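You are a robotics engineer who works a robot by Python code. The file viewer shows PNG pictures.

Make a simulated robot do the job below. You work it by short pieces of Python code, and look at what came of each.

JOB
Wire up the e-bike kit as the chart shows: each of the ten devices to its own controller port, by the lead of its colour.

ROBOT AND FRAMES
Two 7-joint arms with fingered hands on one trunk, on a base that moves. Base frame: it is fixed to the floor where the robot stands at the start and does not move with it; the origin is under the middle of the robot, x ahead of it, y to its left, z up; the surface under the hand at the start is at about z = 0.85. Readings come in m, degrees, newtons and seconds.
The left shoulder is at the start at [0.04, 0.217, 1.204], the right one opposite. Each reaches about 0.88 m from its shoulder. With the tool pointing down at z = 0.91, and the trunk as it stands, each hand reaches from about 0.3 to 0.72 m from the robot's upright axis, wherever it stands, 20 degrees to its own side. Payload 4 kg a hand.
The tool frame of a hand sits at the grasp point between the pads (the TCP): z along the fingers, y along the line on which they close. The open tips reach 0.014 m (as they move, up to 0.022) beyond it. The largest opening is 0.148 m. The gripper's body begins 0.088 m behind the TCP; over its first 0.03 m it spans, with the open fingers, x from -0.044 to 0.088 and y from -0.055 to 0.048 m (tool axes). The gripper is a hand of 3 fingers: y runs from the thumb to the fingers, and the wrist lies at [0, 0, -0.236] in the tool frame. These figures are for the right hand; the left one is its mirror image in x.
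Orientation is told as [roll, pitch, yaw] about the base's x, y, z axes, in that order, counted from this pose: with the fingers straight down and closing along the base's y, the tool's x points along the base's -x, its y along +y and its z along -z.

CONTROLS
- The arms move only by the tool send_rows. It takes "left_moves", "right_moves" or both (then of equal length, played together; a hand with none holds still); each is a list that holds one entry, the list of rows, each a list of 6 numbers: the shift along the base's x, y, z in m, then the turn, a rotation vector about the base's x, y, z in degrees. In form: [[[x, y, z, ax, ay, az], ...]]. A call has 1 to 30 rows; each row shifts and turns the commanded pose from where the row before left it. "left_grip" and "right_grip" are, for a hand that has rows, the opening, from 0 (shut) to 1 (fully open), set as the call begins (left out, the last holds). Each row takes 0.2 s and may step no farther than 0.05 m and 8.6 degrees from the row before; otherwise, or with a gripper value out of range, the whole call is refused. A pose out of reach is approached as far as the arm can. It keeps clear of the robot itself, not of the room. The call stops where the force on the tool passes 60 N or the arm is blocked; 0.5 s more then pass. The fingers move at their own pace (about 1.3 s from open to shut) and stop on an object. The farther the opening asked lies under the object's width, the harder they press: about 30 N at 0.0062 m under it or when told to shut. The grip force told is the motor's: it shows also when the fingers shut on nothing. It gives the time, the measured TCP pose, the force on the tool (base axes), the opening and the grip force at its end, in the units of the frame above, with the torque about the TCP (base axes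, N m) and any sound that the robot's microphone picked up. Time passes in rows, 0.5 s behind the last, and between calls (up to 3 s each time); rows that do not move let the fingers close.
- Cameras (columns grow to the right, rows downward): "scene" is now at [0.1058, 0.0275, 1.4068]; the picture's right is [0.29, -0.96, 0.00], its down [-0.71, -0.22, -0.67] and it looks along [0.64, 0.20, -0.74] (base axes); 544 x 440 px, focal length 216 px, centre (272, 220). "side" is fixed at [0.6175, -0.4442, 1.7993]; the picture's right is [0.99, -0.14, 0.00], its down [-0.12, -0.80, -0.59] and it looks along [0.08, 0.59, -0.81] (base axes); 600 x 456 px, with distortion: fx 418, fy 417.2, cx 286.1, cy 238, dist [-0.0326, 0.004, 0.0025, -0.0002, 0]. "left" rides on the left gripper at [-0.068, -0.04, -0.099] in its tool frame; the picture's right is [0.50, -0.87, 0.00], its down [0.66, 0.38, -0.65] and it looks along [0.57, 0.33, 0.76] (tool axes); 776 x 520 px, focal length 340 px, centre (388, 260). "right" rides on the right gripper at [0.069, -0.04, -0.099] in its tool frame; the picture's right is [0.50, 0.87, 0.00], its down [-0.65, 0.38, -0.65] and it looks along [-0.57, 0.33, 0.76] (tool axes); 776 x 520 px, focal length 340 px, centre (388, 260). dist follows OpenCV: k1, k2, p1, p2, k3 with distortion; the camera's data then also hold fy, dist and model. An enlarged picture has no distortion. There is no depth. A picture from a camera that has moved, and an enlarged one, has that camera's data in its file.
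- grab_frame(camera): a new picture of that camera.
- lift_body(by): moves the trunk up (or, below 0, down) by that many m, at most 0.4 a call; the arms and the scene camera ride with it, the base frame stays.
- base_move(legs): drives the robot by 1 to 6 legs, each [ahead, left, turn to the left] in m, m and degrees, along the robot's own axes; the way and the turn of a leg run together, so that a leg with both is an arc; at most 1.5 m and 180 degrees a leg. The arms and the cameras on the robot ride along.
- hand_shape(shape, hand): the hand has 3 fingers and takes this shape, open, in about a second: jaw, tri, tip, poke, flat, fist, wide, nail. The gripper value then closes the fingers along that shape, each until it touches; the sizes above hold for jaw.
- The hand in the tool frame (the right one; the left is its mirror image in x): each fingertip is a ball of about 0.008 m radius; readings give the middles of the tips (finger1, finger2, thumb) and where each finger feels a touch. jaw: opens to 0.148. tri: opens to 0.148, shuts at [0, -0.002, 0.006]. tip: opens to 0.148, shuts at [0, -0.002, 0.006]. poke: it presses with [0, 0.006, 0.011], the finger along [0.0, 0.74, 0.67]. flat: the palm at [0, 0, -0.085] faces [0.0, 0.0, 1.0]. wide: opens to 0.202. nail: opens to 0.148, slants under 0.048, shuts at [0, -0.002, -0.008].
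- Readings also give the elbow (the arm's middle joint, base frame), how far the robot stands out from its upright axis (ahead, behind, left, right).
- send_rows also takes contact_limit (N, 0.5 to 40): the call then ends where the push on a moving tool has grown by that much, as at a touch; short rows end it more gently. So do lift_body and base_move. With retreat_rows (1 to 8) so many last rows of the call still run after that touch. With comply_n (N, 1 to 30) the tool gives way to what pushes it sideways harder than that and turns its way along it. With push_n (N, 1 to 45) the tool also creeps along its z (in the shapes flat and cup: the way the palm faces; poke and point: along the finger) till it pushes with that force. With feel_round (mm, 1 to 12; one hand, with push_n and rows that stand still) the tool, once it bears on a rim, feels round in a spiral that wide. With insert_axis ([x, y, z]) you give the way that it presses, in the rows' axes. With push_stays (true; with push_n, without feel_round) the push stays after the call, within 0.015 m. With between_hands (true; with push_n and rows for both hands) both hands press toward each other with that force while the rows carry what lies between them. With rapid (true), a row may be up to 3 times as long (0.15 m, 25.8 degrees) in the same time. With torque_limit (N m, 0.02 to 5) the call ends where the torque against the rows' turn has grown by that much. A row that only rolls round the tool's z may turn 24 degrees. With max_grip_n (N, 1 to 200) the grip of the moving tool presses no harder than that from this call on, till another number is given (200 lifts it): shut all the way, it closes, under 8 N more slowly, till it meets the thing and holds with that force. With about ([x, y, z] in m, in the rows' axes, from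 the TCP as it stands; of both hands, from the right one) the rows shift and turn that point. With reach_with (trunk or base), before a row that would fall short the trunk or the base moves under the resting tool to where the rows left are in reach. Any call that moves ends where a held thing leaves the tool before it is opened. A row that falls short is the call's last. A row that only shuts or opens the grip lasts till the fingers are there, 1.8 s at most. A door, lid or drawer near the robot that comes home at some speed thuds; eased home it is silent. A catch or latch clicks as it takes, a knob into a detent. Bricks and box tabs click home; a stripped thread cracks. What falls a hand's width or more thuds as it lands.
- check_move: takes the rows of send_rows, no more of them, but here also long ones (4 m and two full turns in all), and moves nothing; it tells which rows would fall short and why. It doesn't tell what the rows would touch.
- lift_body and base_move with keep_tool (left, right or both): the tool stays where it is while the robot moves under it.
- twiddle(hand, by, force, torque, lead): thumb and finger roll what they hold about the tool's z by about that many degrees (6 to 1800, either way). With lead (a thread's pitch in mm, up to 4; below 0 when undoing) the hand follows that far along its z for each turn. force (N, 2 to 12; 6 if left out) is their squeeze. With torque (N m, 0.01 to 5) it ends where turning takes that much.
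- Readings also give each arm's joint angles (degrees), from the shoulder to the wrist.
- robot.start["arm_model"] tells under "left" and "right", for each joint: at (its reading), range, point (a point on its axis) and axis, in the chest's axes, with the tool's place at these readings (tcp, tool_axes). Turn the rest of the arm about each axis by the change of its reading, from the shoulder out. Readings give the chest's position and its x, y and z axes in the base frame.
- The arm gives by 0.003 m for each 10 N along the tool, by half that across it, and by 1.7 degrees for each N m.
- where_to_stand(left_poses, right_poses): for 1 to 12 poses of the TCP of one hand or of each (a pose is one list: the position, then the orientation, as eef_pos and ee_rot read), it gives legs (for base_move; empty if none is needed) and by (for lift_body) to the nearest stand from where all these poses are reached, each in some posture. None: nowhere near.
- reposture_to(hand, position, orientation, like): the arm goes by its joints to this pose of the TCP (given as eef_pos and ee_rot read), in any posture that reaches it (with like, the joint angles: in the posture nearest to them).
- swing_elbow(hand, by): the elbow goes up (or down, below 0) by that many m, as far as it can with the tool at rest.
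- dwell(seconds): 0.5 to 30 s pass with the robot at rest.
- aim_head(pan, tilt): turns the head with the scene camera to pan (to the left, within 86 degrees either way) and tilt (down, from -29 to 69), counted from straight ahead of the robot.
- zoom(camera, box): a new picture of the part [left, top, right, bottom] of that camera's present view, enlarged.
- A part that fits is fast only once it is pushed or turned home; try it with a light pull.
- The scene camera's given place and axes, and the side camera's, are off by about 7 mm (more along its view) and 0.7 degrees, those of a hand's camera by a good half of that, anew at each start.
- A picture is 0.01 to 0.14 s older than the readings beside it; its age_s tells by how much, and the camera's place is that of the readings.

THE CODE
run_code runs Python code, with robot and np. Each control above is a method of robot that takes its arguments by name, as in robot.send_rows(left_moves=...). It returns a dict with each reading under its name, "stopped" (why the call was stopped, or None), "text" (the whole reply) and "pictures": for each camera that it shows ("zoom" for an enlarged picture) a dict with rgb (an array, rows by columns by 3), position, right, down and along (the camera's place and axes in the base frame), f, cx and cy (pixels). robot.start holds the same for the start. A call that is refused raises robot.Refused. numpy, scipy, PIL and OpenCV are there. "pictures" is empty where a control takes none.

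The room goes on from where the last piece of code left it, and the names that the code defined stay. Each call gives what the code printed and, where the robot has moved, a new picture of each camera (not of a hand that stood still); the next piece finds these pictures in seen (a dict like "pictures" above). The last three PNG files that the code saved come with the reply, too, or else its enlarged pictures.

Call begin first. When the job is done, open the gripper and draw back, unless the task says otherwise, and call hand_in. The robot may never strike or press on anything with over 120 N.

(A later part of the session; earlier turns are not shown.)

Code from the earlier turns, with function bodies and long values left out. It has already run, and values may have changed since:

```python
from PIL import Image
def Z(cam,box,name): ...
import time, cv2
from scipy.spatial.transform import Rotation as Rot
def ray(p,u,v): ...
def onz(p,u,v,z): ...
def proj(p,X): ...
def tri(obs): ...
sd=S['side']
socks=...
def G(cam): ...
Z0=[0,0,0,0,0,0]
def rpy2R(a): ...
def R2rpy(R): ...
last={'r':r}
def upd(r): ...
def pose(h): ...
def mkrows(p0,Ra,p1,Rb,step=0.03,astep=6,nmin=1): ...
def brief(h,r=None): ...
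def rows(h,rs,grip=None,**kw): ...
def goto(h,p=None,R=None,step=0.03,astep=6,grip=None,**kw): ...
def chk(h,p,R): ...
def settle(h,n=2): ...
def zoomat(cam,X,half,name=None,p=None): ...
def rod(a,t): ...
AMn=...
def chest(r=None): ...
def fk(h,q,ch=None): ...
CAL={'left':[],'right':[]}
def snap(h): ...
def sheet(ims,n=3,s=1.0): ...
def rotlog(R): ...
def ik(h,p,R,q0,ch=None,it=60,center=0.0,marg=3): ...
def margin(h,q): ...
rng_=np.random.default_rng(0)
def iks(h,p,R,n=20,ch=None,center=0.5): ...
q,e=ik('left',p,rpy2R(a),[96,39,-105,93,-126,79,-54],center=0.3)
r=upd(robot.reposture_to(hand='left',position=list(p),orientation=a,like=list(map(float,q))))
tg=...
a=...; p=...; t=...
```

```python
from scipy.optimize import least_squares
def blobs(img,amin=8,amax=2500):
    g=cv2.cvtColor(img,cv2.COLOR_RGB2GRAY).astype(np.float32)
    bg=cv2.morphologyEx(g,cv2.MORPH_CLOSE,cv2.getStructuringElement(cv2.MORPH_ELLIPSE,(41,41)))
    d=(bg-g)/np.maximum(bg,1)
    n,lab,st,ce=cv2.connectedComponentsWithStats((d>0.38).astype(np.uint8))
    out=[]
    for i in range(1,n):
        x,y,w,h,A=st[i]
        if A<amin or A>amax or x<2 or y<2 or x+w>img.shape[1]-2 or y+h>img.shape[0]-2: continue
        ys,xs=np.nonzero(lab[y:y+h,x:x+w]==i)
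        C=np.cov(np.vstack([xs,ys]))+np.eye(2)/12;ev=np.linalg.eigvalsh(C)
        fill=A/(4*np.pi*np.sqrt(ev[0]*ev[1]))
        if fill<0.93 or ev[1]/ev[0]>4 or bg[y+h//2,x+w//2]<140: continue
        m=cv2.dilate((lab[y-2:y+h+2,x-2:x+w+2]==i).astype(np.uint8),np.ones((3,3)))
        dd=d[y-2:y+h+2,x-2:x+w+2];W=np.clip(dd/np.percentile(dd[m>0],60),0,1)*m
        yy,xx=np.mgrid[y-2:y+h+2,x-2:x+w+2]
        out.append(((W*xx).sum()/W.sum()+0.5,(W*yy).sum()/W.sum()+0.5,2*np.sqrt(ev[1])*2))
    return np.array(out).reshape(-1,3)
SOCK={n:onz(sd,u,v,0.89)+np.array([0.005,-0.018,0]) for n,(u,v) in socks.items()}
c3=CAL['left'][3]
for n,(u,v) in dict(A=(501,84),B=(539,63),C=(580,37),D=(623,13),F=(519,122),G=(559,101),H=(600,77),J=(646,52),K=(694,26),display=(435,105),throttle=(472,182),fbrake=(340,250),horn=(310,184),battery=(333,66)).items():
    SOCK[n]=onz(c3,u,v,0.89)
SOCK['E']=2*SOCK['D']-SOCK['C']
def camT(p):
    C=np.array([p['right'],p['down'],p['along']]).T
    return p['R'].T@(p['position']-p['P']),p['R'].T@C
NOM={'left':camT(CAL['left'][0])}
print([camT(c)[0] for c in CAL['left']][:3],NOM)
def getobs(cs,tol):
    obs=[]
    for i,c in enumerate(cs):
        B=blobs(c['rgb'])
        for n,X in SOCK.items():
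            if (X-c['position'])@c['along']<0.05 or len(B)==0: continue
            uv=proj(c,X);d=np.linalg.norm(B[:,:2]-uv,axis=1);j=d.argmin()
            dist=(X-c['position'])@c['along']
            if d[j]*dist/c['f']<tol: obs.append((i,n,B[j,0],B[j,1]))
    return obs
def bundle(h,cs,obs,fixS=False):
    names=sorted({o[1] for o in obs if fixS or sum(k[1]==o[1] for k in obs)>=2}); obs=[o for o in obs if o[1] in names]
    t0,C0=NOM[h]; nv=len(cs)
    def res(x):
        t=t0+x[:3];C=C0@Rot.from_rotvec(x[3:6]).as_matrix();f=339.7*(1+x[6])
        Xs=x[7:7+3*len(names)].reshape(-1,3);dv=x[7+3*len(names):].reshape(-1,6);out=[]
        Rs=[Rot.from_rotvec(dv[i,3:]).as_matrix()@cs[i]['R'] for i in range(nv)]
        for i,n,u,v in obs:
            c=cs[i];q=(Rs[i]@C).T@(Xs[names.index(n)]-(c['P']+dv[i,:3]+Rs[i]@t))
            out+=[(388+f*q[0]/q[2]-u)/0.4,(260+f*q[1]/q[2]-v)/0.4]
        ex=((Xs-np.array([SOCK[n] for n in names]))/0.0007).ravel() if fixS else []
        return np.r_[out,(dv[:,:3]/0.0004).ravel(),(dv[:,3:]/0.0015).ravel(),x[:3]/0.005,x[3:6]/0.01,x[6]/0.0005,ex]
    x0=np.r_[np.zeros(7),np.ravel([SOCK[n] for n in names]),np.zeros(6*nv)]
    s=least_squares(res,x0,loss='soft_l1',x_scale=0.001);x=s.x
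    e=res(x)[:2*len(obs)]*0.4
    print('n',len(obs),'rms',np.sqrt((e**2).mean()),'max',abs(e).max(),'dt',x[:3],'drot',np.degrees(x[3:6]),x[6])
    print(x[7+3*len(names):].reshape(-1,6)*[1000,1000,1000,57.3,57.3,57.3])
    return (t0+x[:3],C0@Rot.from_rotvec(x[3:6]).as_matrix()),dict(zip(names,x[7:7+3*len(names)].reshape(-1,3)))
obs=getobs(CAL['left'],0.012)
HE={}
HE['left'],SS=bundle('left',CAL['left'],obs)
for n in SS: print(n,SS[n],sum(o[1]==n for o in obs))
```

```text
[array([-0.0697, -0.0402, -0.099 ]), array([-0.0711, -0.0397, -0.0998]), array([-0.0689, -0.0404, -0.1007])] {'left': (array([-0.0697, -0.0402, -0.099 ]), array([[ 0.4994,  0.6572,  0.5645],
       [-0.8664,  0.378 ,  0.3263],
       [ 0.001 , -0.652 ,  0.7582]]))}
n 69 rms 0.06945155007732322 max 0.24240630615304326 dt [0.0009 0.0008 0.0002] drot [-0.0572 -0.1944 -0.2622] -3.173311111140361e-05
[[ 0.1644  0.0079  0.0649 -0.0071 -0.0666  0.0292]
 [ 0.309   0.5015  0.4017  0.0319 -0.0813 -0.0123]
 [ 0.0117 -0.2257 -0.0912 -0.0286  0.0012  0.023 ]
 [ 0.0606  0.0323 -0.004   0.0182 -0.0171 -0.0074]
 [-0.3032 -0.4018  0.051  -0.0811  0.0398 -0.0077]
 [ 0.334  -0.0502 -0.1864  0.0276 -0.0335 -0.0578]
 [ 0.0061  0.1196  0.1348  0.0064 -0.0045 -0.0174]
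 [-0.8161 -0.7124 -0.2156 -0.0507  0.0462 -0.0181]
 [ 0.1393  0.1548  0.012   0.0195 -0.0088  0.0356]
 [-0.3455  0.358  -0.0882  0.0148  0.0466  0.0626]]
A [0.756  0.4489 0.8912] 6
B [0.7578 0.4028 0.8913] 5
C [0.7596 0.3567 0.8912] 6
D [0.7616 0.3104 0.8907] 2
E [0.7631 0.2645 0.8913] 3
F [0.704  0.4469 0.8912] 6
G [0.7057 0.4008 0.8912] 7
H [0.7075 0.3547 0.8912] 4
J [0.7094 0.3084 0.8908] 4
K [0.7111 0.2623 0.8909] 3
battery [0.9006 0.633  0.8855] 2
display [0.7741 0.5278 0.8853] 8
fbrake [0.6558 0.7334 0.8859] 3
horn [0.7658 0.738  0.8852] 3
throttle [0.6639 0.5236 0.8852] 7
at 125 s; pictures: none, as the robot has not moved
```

```python
for c in CAL['left']:
    t,C=camT(c);print(t,np.degrees(rotlog(NOM['left'][1].T@C)),c['age_s'])
tm=np.mean([camT(c)[0] for c in CAL['left']],0);Cm=Rot.from_matrix([camT(c)[1] for c in CAL['left']]).mean().as_matrix()
print(tm,Cm)
def fromcam(c,t,C):
    d=dict(c);Cw=Rot.from_matrix(np.array([c['right'],c['down'],c['along']]).T).as_matrix()
    d['R']=Cw@C.T;d['P']=c['position']-d['R']@t;return d
NOM['left']=(tm,Cm)
cs2=[fromcam(c,tm,Cm) for c in CAL['left']]
he2,SS2=bundle('left',cs2,obs)
print(HE['left'],he2)
for n in SS: print(n,SS2[n]-SS[n])
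print(robot.grab_frame(camera='left').keys())
```

```text
[-0.0697 -0.0402 -0.099 ] [0. 0. 0.] 0.042
[-0.0711 -0.0397 -0.0998] [-0.1399  0.0465  0.019 ] 0.045
[-0.0689 -0.0404 -0.1007] [-0.0583 -0.0402  0.031 ] 0.049
[-0.07   -0.0399 -0.1   ] [-0.1102 -0.0575  0.152 ] 0.033
[-0.07   -0.0408 -0.0998] [-0.1063 -0.0237  0.023 ] 0.026
[-0.0693 -0.0401 -0.0992] [-0.0873 -0.1535  0.1409] 0.029
[-0.0713 -0.0405 -0.1003] [0.0157 0.1538 0.0733] 0.031
[-0.0682 -0.0407 -0.1005] [-0.0808  0.0847  0.1835] 0.034
[-0.0692 -0.04   -0.0988] [-0.1171 -0.0677  0.1127] 0.038
[-0.0682 -0.0395 -0.0997] [-0.2671  0.0608  0.0166] 0.04
[-0.0696 -0.0402 -0.0998] [[ 0.5002  0.6556  0.5656]
 [-0.8659  0.3786  0.3269]
 [ 0.0002 -0.6533  0.7571]]
n 69 rms 0.0744957124199505 max 0.2657625554388403 dt [0.0001 0.0002 0.001 ] drot [-0.1203 -0.1268 -0.2747] 5.1131058777406975e-06
[[ 0.0549  0.091  -0.0044  0.029  -0.0142  0.0247]
 [-0.1032 -0.034  -0.0266  0.0216  0.0254 -0.0458]
 [ 0.1045  0.0028 -0.064   0.0131 -0.0099  0.005 ]
 [ 0.2371 -0.1443  0.0147 -0.0293 -0.0726  0.0141]
 [-0.4201 -0.1264 -0.1594 -0.016   0.0713 -0.0218]
 [-0.056  -0.4658  0.1446 -0.0723  0.0073 -0.0057]
 [-0.261   0.9844 -0.5814  0.0825  0.0336 -0.016 ]
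 [ 0.2437  0.0791 -0.2878  0.0097 -0.0145  0.0075]
 [-0.3505 -0.1433  0.7897  0.0012  0.0204  0.0277]
 [ 0.8214  0.214   0.4461  0.0214 -0.0634 -0.0159]]
(array([-0.0688, -0.0394, -0.0988]), array([[ 0.4983,  0.659 ,  0.5635],
       [-0.8671,  0.3737,  0.3296],
       [ 0.0065, -0.6527,  0.7575]])) (array([-0.0695, -0.04  , -0.0987]), array([[ 0.4983,  0.6568,  0.5659],
       [-0.867 ,  0.3738,  0.3296],
       [ 0.005 , -0.6549,  0.7557]]))
A [-0.0005 -0.0005  0.0007]
B [-0.0006 -0.0004  0.0008]
C [-0.0006 -0.0003  0.0008]
D [-0.0008  0.      0.0014]
E [-0.0006 -0.      0.0008]
F [-0.0004 -0.0005  0.001 ]
G [-0.0005 -0.0004  0.0009]
H [-0.0005 -0.0003  0.0009]
J [-0.0005 -0.0001  0.001 ]
K [-0.0005 -0.      0.001 ]
battery [-0.0009 -0.0007 -0.0002]
display [-0.0005 -0.0007  0.0006]
fbrake [-0.0004 -0.0004  0.0003]
horn [ 0.     -0.0001 -0.0007]
throttle [-0.0004 -0.0007  0.0008]
dict_keys(['stopped', 'text', 'taken', 'pictures'])
at 125 s; pictures: none, as the robot has not moved
```

```python
def avgpose(c,h):
    d=fromcam(c,*NOM[h]);e=dict(c)
    e['P']=(c['P']+d['P'])/2;e['R']=Rot.from_matrix([c['R'],d['R']]).mean().as_matrix();return e
cs3=[avgpose(c,'left') for c in CAL['left']]
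HE['left'],SS=bundle('left',cs3,obs)
SOCK.update(SS);print(HE['left'])
def setcam(c,h):
    t,C=HE[h];Cw=c['R']@C
    c['position']=c['P']+c['R']@t;c['right'],c['down'],c['along']=Cw.T;return c
def snap(h):
    p=dict(G(h)); p['P'],p['R']=pose(h); return setcam(avgpose(p,h),h)
def zsnap(h,X,half,name=None,c=None):
    c=c or snap(h); q=dict(zoomat(h,X,half,name,c))
    for k in ['P','R','position','right','down','along']: q[k]=c[k]
    return q
def toolcam(c,h):
    d=dict(c);d['P']=np.zeros(3);d['R']=np.eye(3);return setcam(d,h)
goto('left',[0.56,0.48,1.03],rpy2R([0,-10,0]));settle('left')
FG={}
for sh,g in [('jaw',0.15),('nail',0.15)]:
    upd(robot.hand_shape(shape=sh,hand='left'));rows('left',[Z0]*4,grip=g)
    FG[sh]=zsnap('left',pose('left')[0],300,sh+'.png');print(last['r']['left_fingertips'],FG[sh]['f'],FG[sh]['cx'],FG[sh]['cy'])
```

```text
n 69 rms 0.05949764955778331 max 0.19118823639314542 dt [0.0008 0.0005 0.0014] drot [-0.0559 -0.1581 -0.2993] -8.459885456588459e-06
[[ 0.1038  0.05    0.0268  0.0114 -0.0343  0.027 ]
 [ 0.0964  0.1898  0.1583  0.0333 -0.0222 -0.0257]
 [ 0.0746 -0.1334 -0.0752 -0.0107 -0.007   0.0116]
 [ 0.1579 -0.0652  0.0002 -0.006  -0.0448  0.0031]
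 [-0.4466 -0.2705 -0.069  -0.0461  0.0653 -0.0175]
 [ 0.0939 -0.225  -0.0233 -0.0177 -0.0106 -0.0299]
 [-0.0922  0.4572 -0.1751  0.049   0.013  -0.0128]
 [-0.1487 -0.2854 -0.2846 -0.0287  0.0208 -0.0058]
 [-0.0879  0.0715  0.3241  0.0189  0.0062  0.0313]
 [ 0.1113  0.3223  0.1393  0.02   -0.0124  0.0204]]
(array([-0.0688, -0.0397, -0.0984]), array([[ 0.4983,  0.6577,  0.5649],
       [-0.867 ,  0.3738,  0.3296],
       [ 0.0057, -0.654 ,  0.7565]]))
[[-0.0164, 0.0086, 0.0051], [0.0155, 0.009, 0.0056], [-0.0002, -0.0182, 0.005]] 439.3 385.4 276.8
[[-0.016, 0.0093, -0.0082], [0.0162, 0.0085, -0.0073], [-0.0004, -0.0192, -0.0083]] 439.3 385.4 276.8
at 137 s; pictures: scene, left, side, jaw.png, nail.png
```

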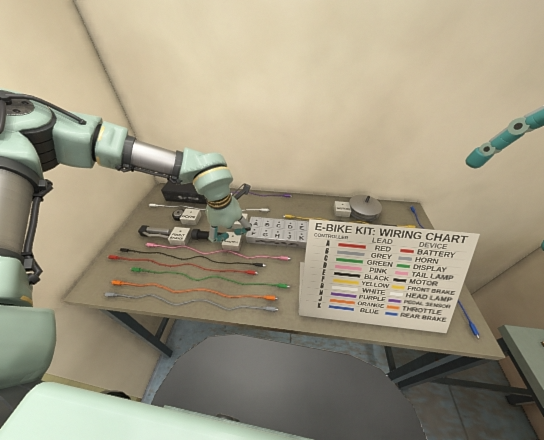

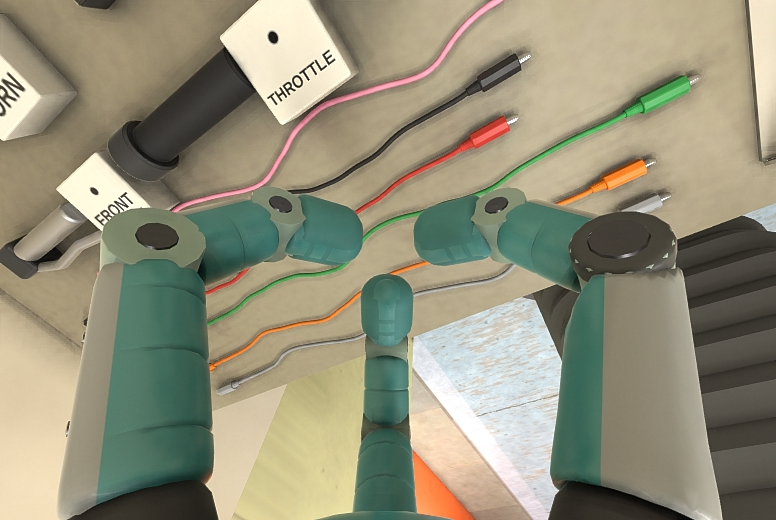

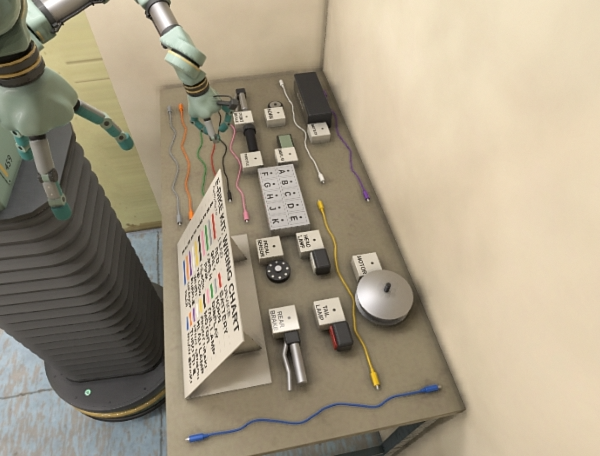

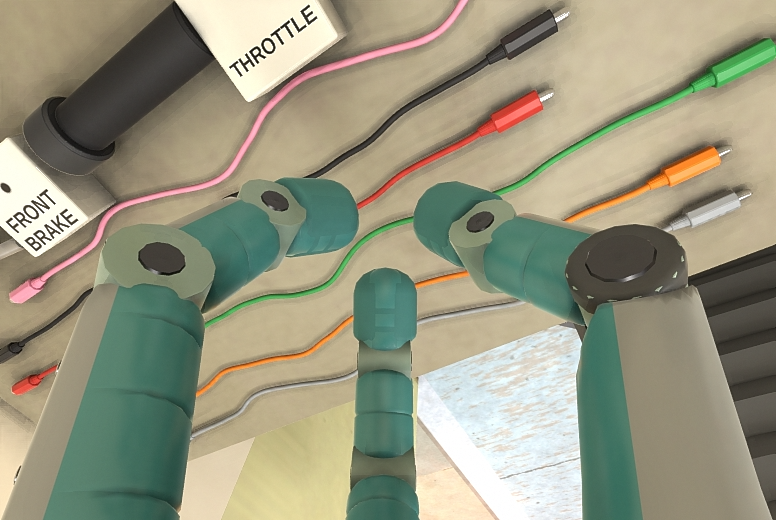

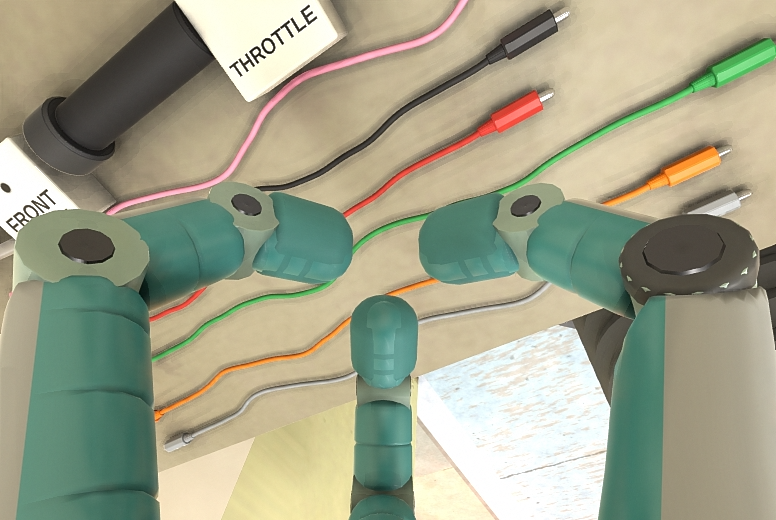

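```python
def onplane(c,u,v,n,d):
    o,r=ray(c,u,v);return o+r*(d-o@n)/(r@n)
e1=np.array([-np.cos(np.radians(30)),0.5,0]);n1=np.array([-0.5,-np.cos(np.radians(30)),0])
et=np.array([0,-1.,0]);nt=np.array([-1.,0,0])
for sh,pts in dict(jaw=[('f',277,201,0.009),('f',160,258,0.011),('t',480,222,0.009),('t',620,257,0.011),('f',359,215,0),('f',328,210,0)],nail=[('f',246,205,0.009),('f',85,246,0.011),('t',525,205,0.009),('t',684,250,0.011),('f',353,248,0)]).items():
    c=toolcam(FG[sh],'left')
    for k,u,v,w in pts:
        e,n=(e1,n1) if k=='f' else (et,nt)
        X=onplane(c,u,v,n,w);print(sh,k,'radial',round(X@e,4),'z',round(X[2],4))
    for tip in ([[-0.016,0.0092,0.0056],[0.016,0.0092,0.0056],[0,-0.0185,0.0056]] if sh=='jaw' else [[-0.016,0.0092,-0.008],[0.016,0.0092,-0.008],[0,-0.0185,-0.008]]):
        print(proj(c,tip),0.008*c['f']/((tip-c['position'])@c['along']))
c=FG['jaw']
for n,(t,b) in dict(black=((568,12),(489,60)),red=((554,92),(477,134)),orange=((733,149),(648,185)),grey=((752,193),(670,228))).items():
    print(n,onz(c,*t,0.858),onz(c,*b,0.858))
```

```text
jaw f radial 0.0351 z -0.0088
jaw f radial 0.0496 z -0.0417
jaw t radial 0.0299 z -0.0133
jaw t radial 0.0505 z -0.0414
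jaw f radial 0.0101 z 0.0169
jaw f radial 0.02 z 0.0117
[330.8133 223.9861] 28.208879375788783
[386.8336 295.4863] 24.634506534175262
[443.6508 224.5464] 28.22981891979029
nail f radial 0.041 z -0.0153
nail f radial 0.0594 z -0.045
nail t radial 0.0404 z -0.0143
nail t radial 0.0586 z -0.0448
nail f radial 0.0109 z -0.0006
[325.6042 253.4188] 30.747954092123127
[386.6897 326.4565] 26.549054965406793
[448.6022 254.0533] 30.772834472661962
black [0.5722 0.3791 0.858 ] [0.5708 0.4243 0.858 ]
red [0.5372 0.3981 0.858 ] [0.5359 0.4465 0.858 ]
orange [0.457 0.317 0.858] [0.4566 0.3648 0.858 ]
grey [0.4229 0.3112 0.858 ] [0.4202 0.3592 0.858 ]
at 137 s; pictures: none, as the robot has not moved
```

```python
ez=np.array([0,0,1.])
def unit(v): v=np.array(v,float);return v/np.linalg.norm(v)
def Rz(a): return Rot.from_euler('z',a,degrees=True).as_matrix()
def pickR(d,tau,k=0):
    d=unit([d[0],d[1],0]);t=np.radians(tau)
    z=np.sin(t)*d-np.cos(t)*ez;u=np.cos(t)*d+np.sin(t)*ez
    y=-u;x=np.cross(y,z)
    return np.array([x,y,z]).T@Rz(k),u
def pickpose(tip,d,tau,k=0,back=0.032,rho=0.0185,hc=0.009,zt=0.851):
    d=unit([d[0],d[1],0]);R,u=pickR(d,tau,k)
    M=np.array(tip)-back*d;M[2]=zt+hc
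    return M+u*rho/2-R[:,2]*0.006,R
upd(robot.hand_shape(shape='jaw',hand='left'));rows('left',[Z0]*2,grip=0.19)
tip=np.array([0.5372,0.3981,0.858]);d=unit(tip-np.array([0.5359,0.4465,0.858]))
P,R=pickpose(tip,d,45);print(P,R2rpy(R))
print(chk('left',P+[0,0,0.04],R)['text'])
for q in iks('left',P,R): print(q.round(0),margin('left',q).min().round(0),fk('left',q)[2][3])
```

```text
[0.5364 0.4278 0.8708] [-45.       0.       1.5386]
every row is in reach
left fingertips at the last pose, as now bent (base frame): [[0.553, 0.433, 0.9], [0.518, 0.433, 0.901], [0.537, 0.41, 0.922]]
[ 74. -20. 117.  83.  75. 124. 155.] 3.0 [0.4262 0.3891 1.1946]
[ 50.  46. -75.  83. -85.  59. -90.] 61.0 [0.309  0.7317 1.1348]
[ 41.  43. -58.  83. 119. -70. 128.] 44.0 [0.2907 0.7204 1.1001]
[  80.  -17.  127.   83.  -32. -113.   52.] 6.0 [0.4384 0.4062 1.2215]
at 140 s; pictures: scene, left, side
```

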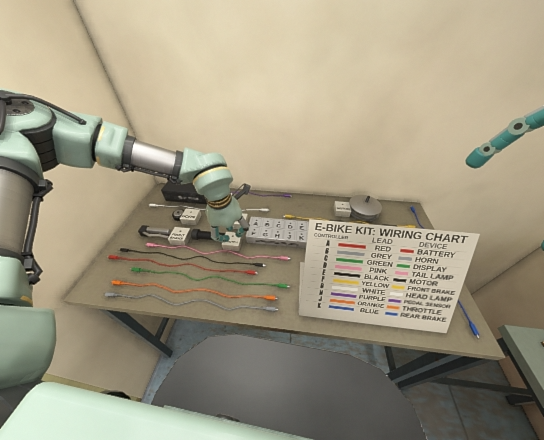

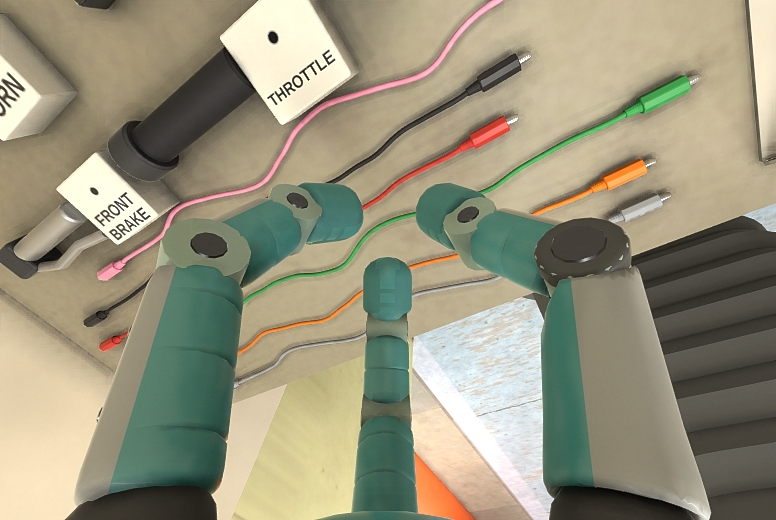

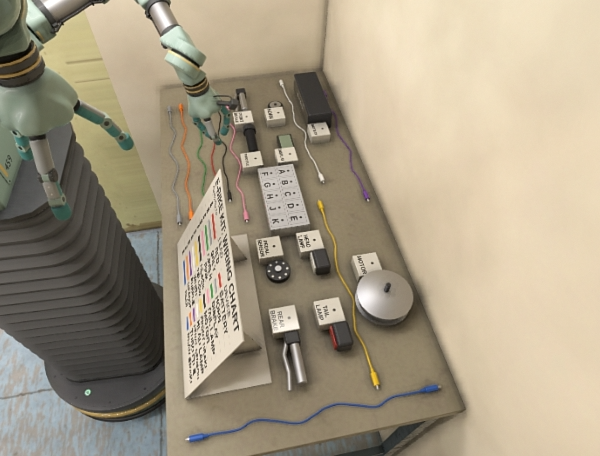

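```python
def fine(h,p,R=None,tol=0.0012,n=2):
    for i in range(n):
        P0,Ra=pose(h)
        if np.linalg.norm(P0-p)<tol and (R is None or np.linalg.norm(rotlog(R@Ra.T))<0.012): break
        rows(h,mkrows(P0,Ra,p,Ra if R is None else R,0.01,3)+[Z0]*2)
def go(h,p=None,R=None,step=0.03,astep=6,grip=None,**kw):
    P0,Ra=pose(h)
    p=P0 if p is None else np.array(p,float); R=Ra if R is None else R
    return rows(h,mkrows(P0,Ra,p,R,step,astep)+[Z0]*2,grip,**kw)
go('left',P+[0,0,0.1],R);go('left',P+[0,0,0.03],R,step=0.02);fine('left',P+[0,0,0.03],R);brief('left');print(last['r']['left_joint angles'],last['r']['left_fingertips'])
c=zsnap('left',tip-d*0.02,130,'a.png')
q=zoomat('side',P,50,'b.png')
print(proj(c,tip),proj(c,tip-d*0.048))
```

```text
left t 144.7 pos [0.5356, 0.4277, 0.9008] rot [-44.9, -0.1, 1.4] F [-0.2, -0.7, 0.6] gap 0.0269 gf 0.0 stop None
[68.2, 48.7, -100.4, 88.7, -66.9, 45.2, -88.6] [[-0.0188, 0.011, 0.0063], [0.0192, 0.0113, 0.0058], [0.0004, -0.0218, 0.0061]]
[466.7288 178.5852] [267.6253 388.8424]
at 145 s; pictures: scene, left, side, a.png, b.png
```

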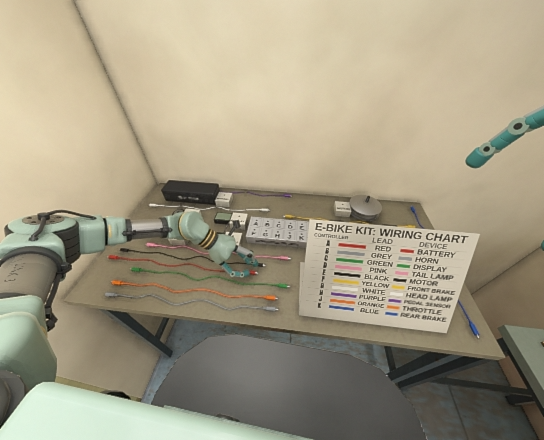

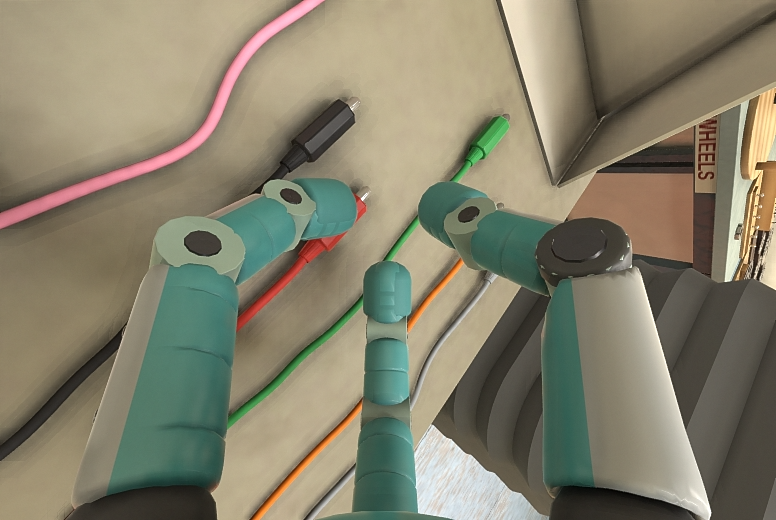

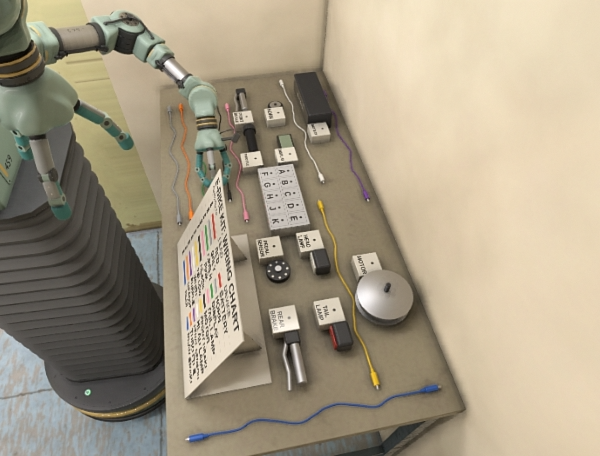

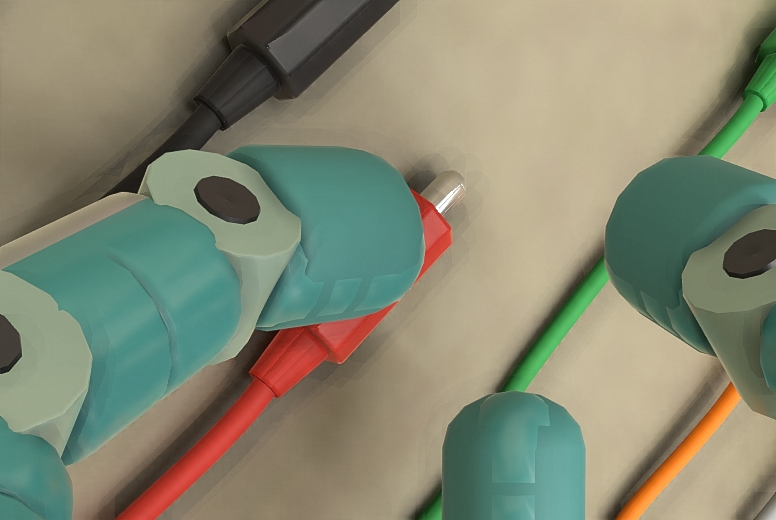

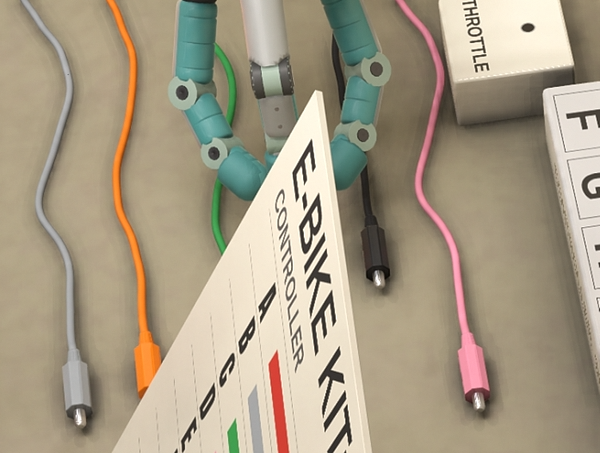

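```python
print(onz(c,460,176,0.858),onz(c,263,383,0.858))
P,R=pickpose(onz(c,460,176,0.858),onz(c,460,176,0.858)-onz(c,263,383,0.858),45,rho=0.021)
go('left',P+[0,0,0.015],R,step=0.01);fine('left',P+[0,0,0.015],R,tol=0.0007)
r=rows('left',[[0,0,-0.002,0,0,0]]*11,contact_limit=3);brief('left');print(P)
settle('left',3);brief('left');print(last['r']['text'][:900])
c1=zsnap('left',pose('left')[0],130,'a.png')
```

```text
[0.5384 0.3989 0.858 ] [0.5371 0.446  0.858 ]
STOP stopped in row 11 (left hand): the force on the tool changed by as much as was asked; the commanded pose now lies on the row's line, as far along as the tool got
left t 149.7 pos [0.5363, 0.4268, 0.8709] rot [-44.9, -0.4, 1.4] F [-0.4, 0.0, 1.0] gap 0.027 gf 0.1 stop stopped in row 11 (left hand): the force on the tool changed by as much as was asked; the commanded pose now lies on the row's line, as far along as the tool got
[0.5376 0.4277 0.8717]
left t 150.6 pos [0.5363, 0.427, 0.871] rot [-44.9, -0.4, 1.5] F [-0.8, 0.4, 1.4] gap 0.0271 gf 0.1 stop None
time_s: 150.6
left_eef_pos: [0.5363, 0.427, 0.871]
left_ee_rot: [-44.9, -0.4, 1.5]
left_force: [-0.8, 0.4, 1.4]
left_mean force: [-0.17, -0.51, 1.3]
left_torque: [0.0, -0.01, 0.01]
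left_finger_gap: 0.0271
left_gripper_force: 0.1
left_shape: jaw
left_fingertips: [[-0.0188, 0.011, 0.0063], [0.019, 0.0111, 0.0066], [0.0004, -0.0218, 0.0061]]
left_touch: [[-0.016, 0.0138, 0.0151], [0.0154, 0.0143, 0.0146], -]
left_joint angles: [64.1, 46.6, -99.0, 84.3, -65.9, 44.7, -92.7]
left_elbow: [0.3359, 0.7388, 1.1829]
right_eef_pos: [0.3765, 0.0256, 1.3767]
right_ee_rot: [-0.1, 0.1, -0.2]
right_force: [0.4, -0.7, -0.2]
right_mean force: [0.09, -0.25, 0.1]
right_torque: [-0.02, 0.05, -0.02]
right_finger_gap: 0.1481
right_gripper_force: 0.0
right_shape: jaw
right_fingertips: [[0.0706, 0.0414, 0.0059], [-0.071, 0.0407, 0.0058], [-0.0005, -0.0826, 0.0064]]
right_joint angles: [148.9, 49.1, -105.9, 110.7,
at 151 s; pictures: scene, left, side, a.png
```

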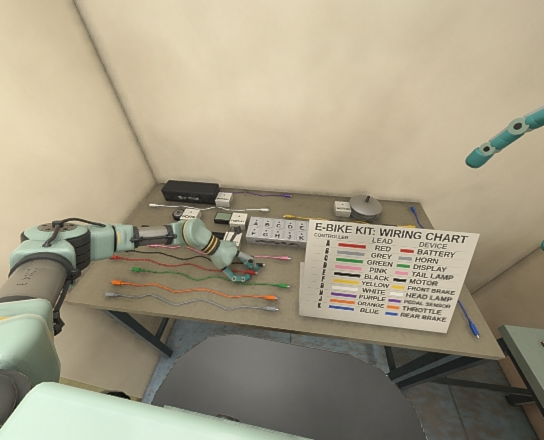

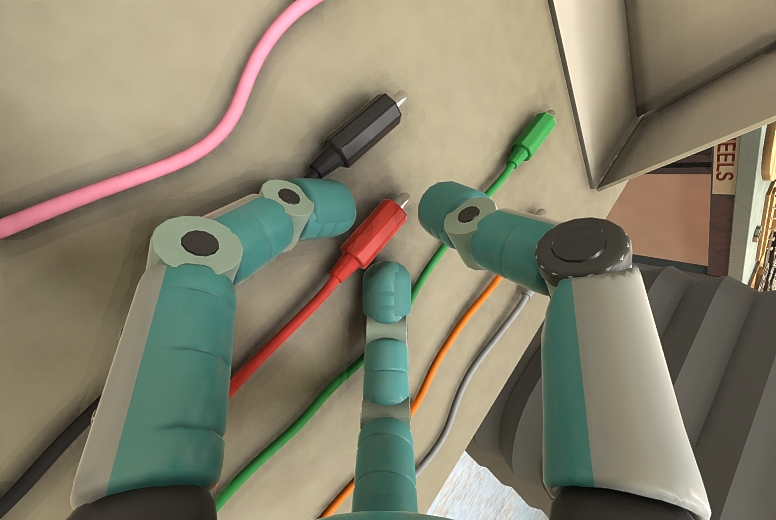

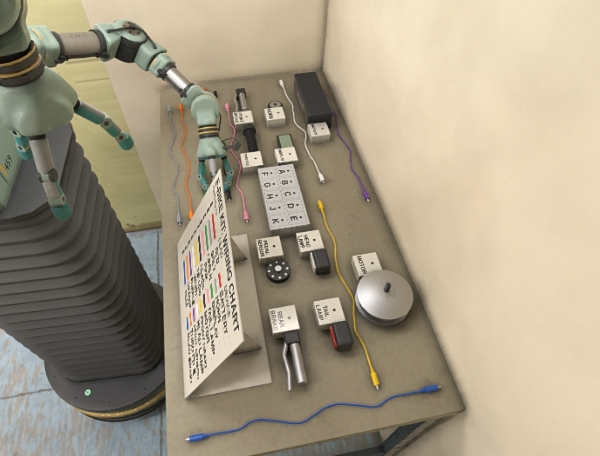

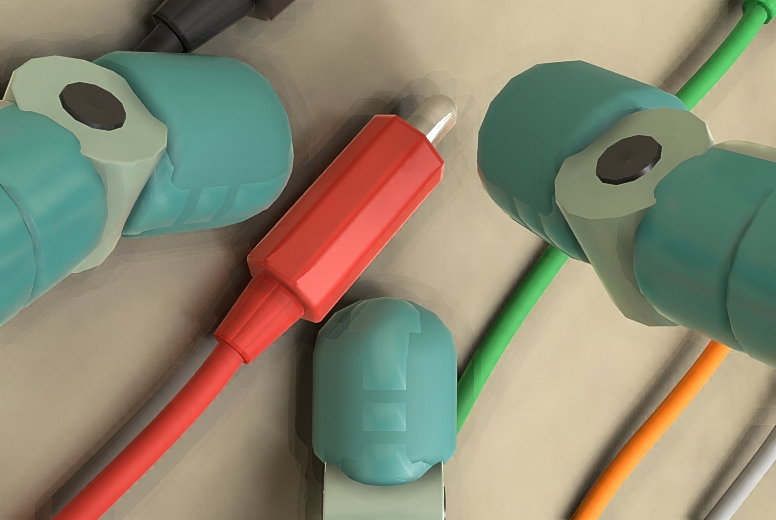

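```python
def fb(h):
    r=last['r'];print('  gap',r[h+'_finger_gap'],'gf',r[h+'_gripper_force'],'F',r[h+'_force'],'tips',r[h+'_fingertips'],'touch',r.get(h+'_touch'))
ims=[]
for g in [0.15,0.12,0.09]:
    rows('left',[Z0]*3,grip=g,max_grip_n=10);fb('left')
    ims.append(zsnap('left',pose('left')[0],130)['rgb'])
Image.fromarray(sheet(ims,3,0.8)).save('a.png')
```

```text
gap 0.0218 gf 0.1 F [-0.1, 0.4, -1.1] tips [[-0.0166, 0.0103, 0.0063], [0.0167, 0.0099, 0.0062], [0.0004, -0.0191, 0.0067]] touch None
  gap 0.0182 gf 0.0 F [0.3, -0.5, 0.2] tips [[-0.0155, 0.0088, 0.0061], [0.0167, 0.0102, 0.0072], [0.0004, -0.0164, 0.0043]] touch None
  gap 0.0132 gf 0.0 F [-0.6, 0.0, -0.8] tips [[-0.0144, 0.0095, 0.0073], [0.0142, 0.008, 0.0075], [0.0003, -0.0158, 0.0056]] touch [[-0.008, 0.012, 0.0113], None, None]
at 155 s; pictures: scene, left, side, a.png
```

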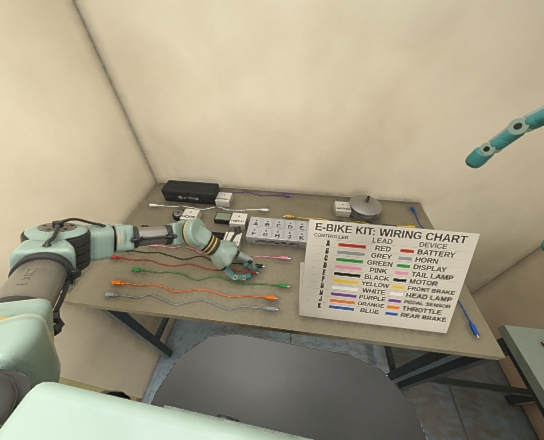

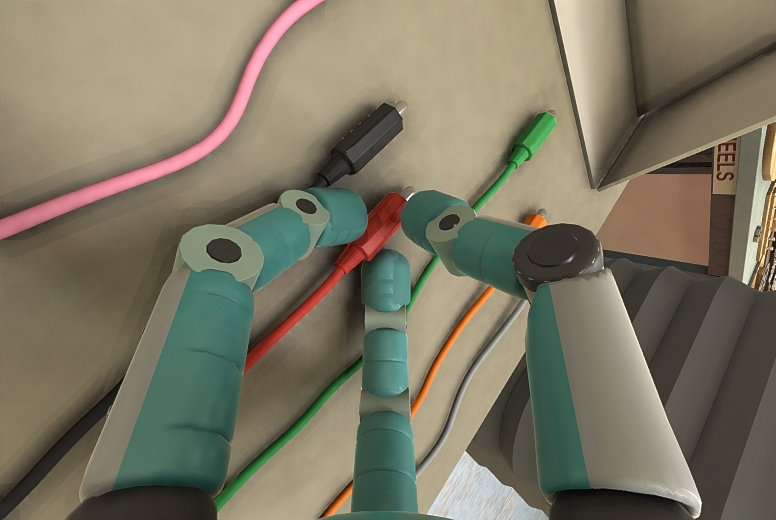

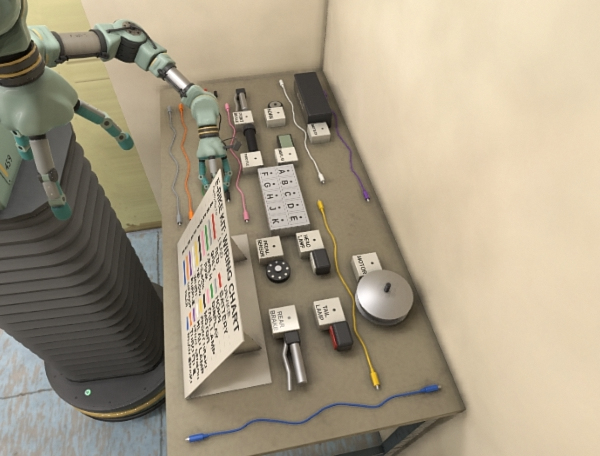

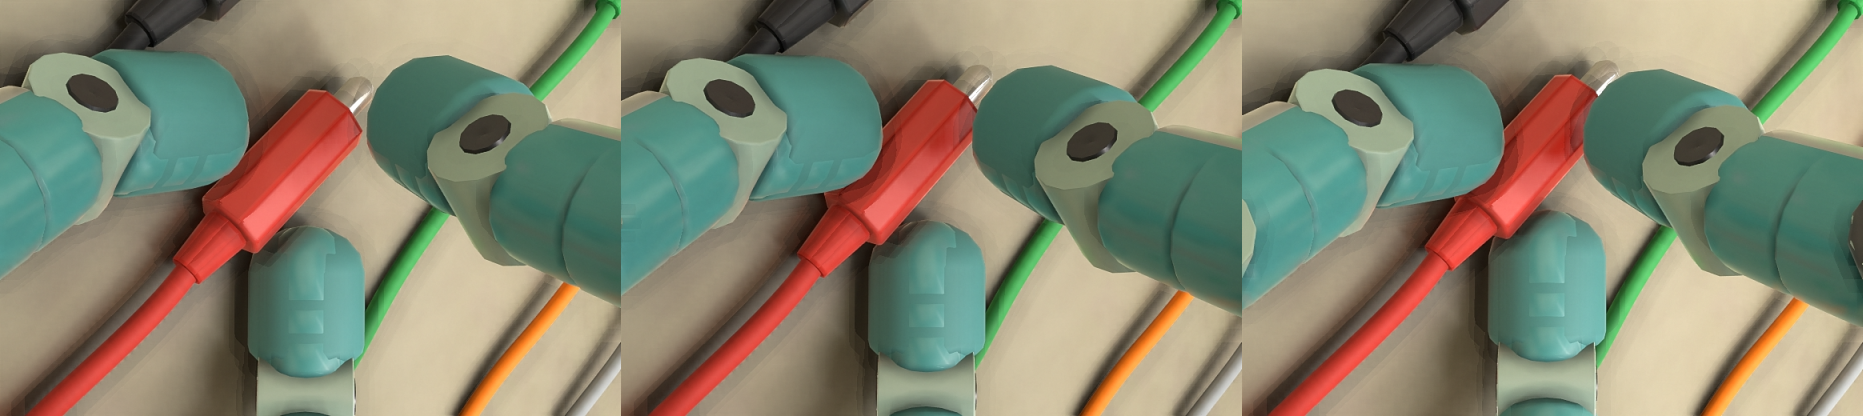

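```python
ims=[]
for g in [0.06,0.03,0.0]:
    rows('left',[Z0]*3,grip=g,max_grip_n=10);fb('left')
    ims.append(zsnap('left',pose('left')[0],130)['rgb'])
Image.fromarray(sheet(ims,3,0.8)).save('a.png')
```

```text
gap 0.0104 gf 9.7 F [-0.3, -1.1, 0.1] tips [[-0.0109, 0.0027, 0.0048], [0.0102, 0.0018, 0.0037], [-0.0004, -0.0064, 0.0022]] touch [[-0.0056, 0.0034, 0.011], [0.0061, 0.0041, 0.0113], None]
  gap 0.0074 gf 10.0 F [0.0, 0.2, 0.2] tips [[-0.0098, 0.0022, 0.005], [0.01, 0.0024, 0.0047], [0.0003, -0.0058, 0.0027]] touch [[-0.0058, 0.0032, 0.0113], [0.0064, 0.0038, 0.0108], None]
  gap 0.0061 gf 10.1 F [-0.7, -0.3, -0.3] tips [[-0.0098, 0.0022, 0.005], [0.01, 0.0024, 0.0047], [0.0003, -0.0058, 0.0027]] touch [[-0.0061, 0.0042, 0.011], [0.0067, 0.0041, 0.0114], None]
at 163 s; pictures: scene, left, side, a.png
```

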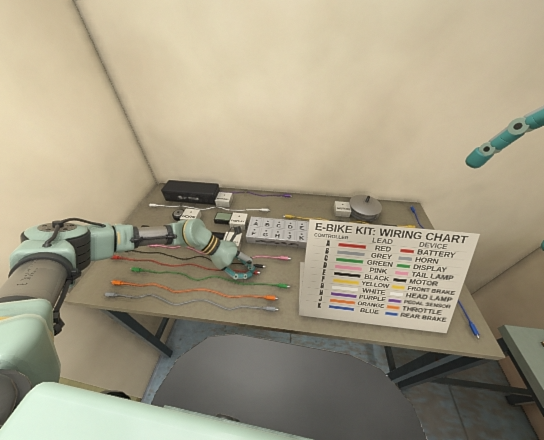

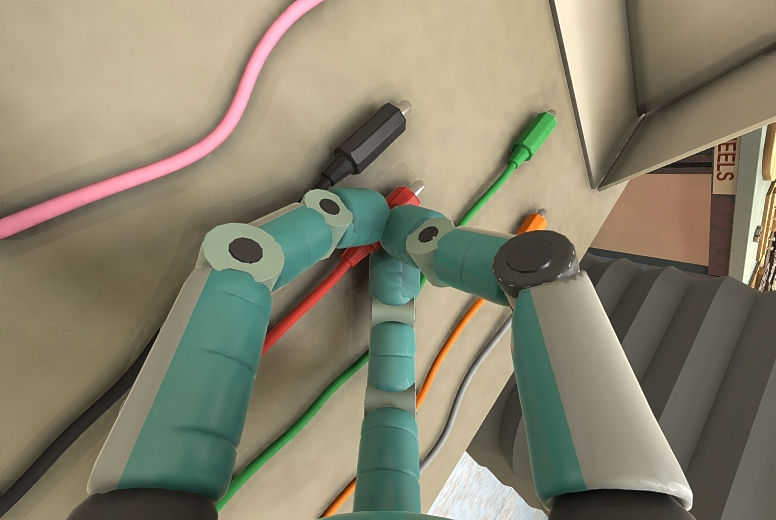

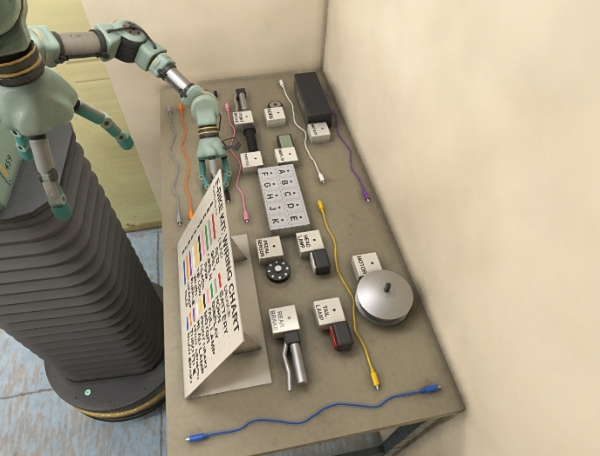

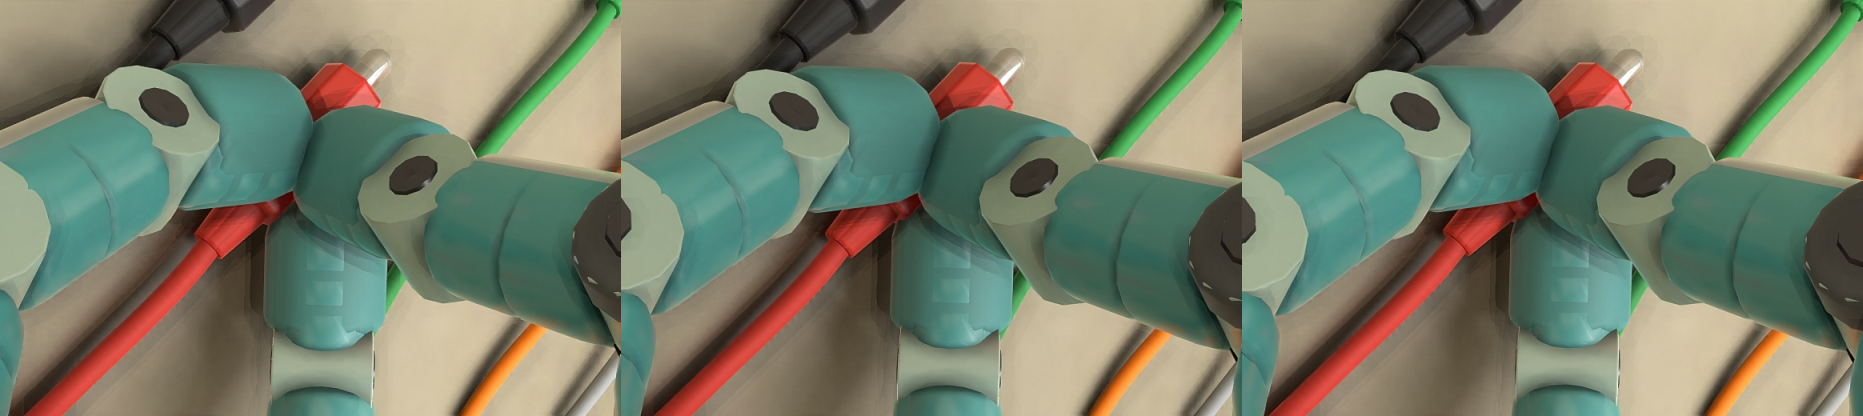

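```python
rows('left',[[0,0,0.004,0,0,0]]*5+[Z0]*2);fb('left');brief('left')
c2=zsnap('left',pose('left')[0],130,'a.png')
q=zoomat('scene',pose('left')[0],40,'b.png')
```

```text
gap 0.0061 gf 9.8 F [0.4, 0.9, 0.3] tips [[-0.0098, 0.0022, 0.005], [0.01, 0.0024, 0.0047], [0.0003, -0.0058, 0.0027]] touch [[-0.0062, 0.0029, 0.0109], [0.0058, 0.004, 0.0116], None]
left t 166.0 pos [0.5374, 0.4267, 0.8893] rot [-44.8, -0.4, 1.4] F [0.4, 0.9, 0.3] gap 0.0061 gf 9.8 stop None
at 167 s; pictures: scene, left, side, a.png, b.png
```

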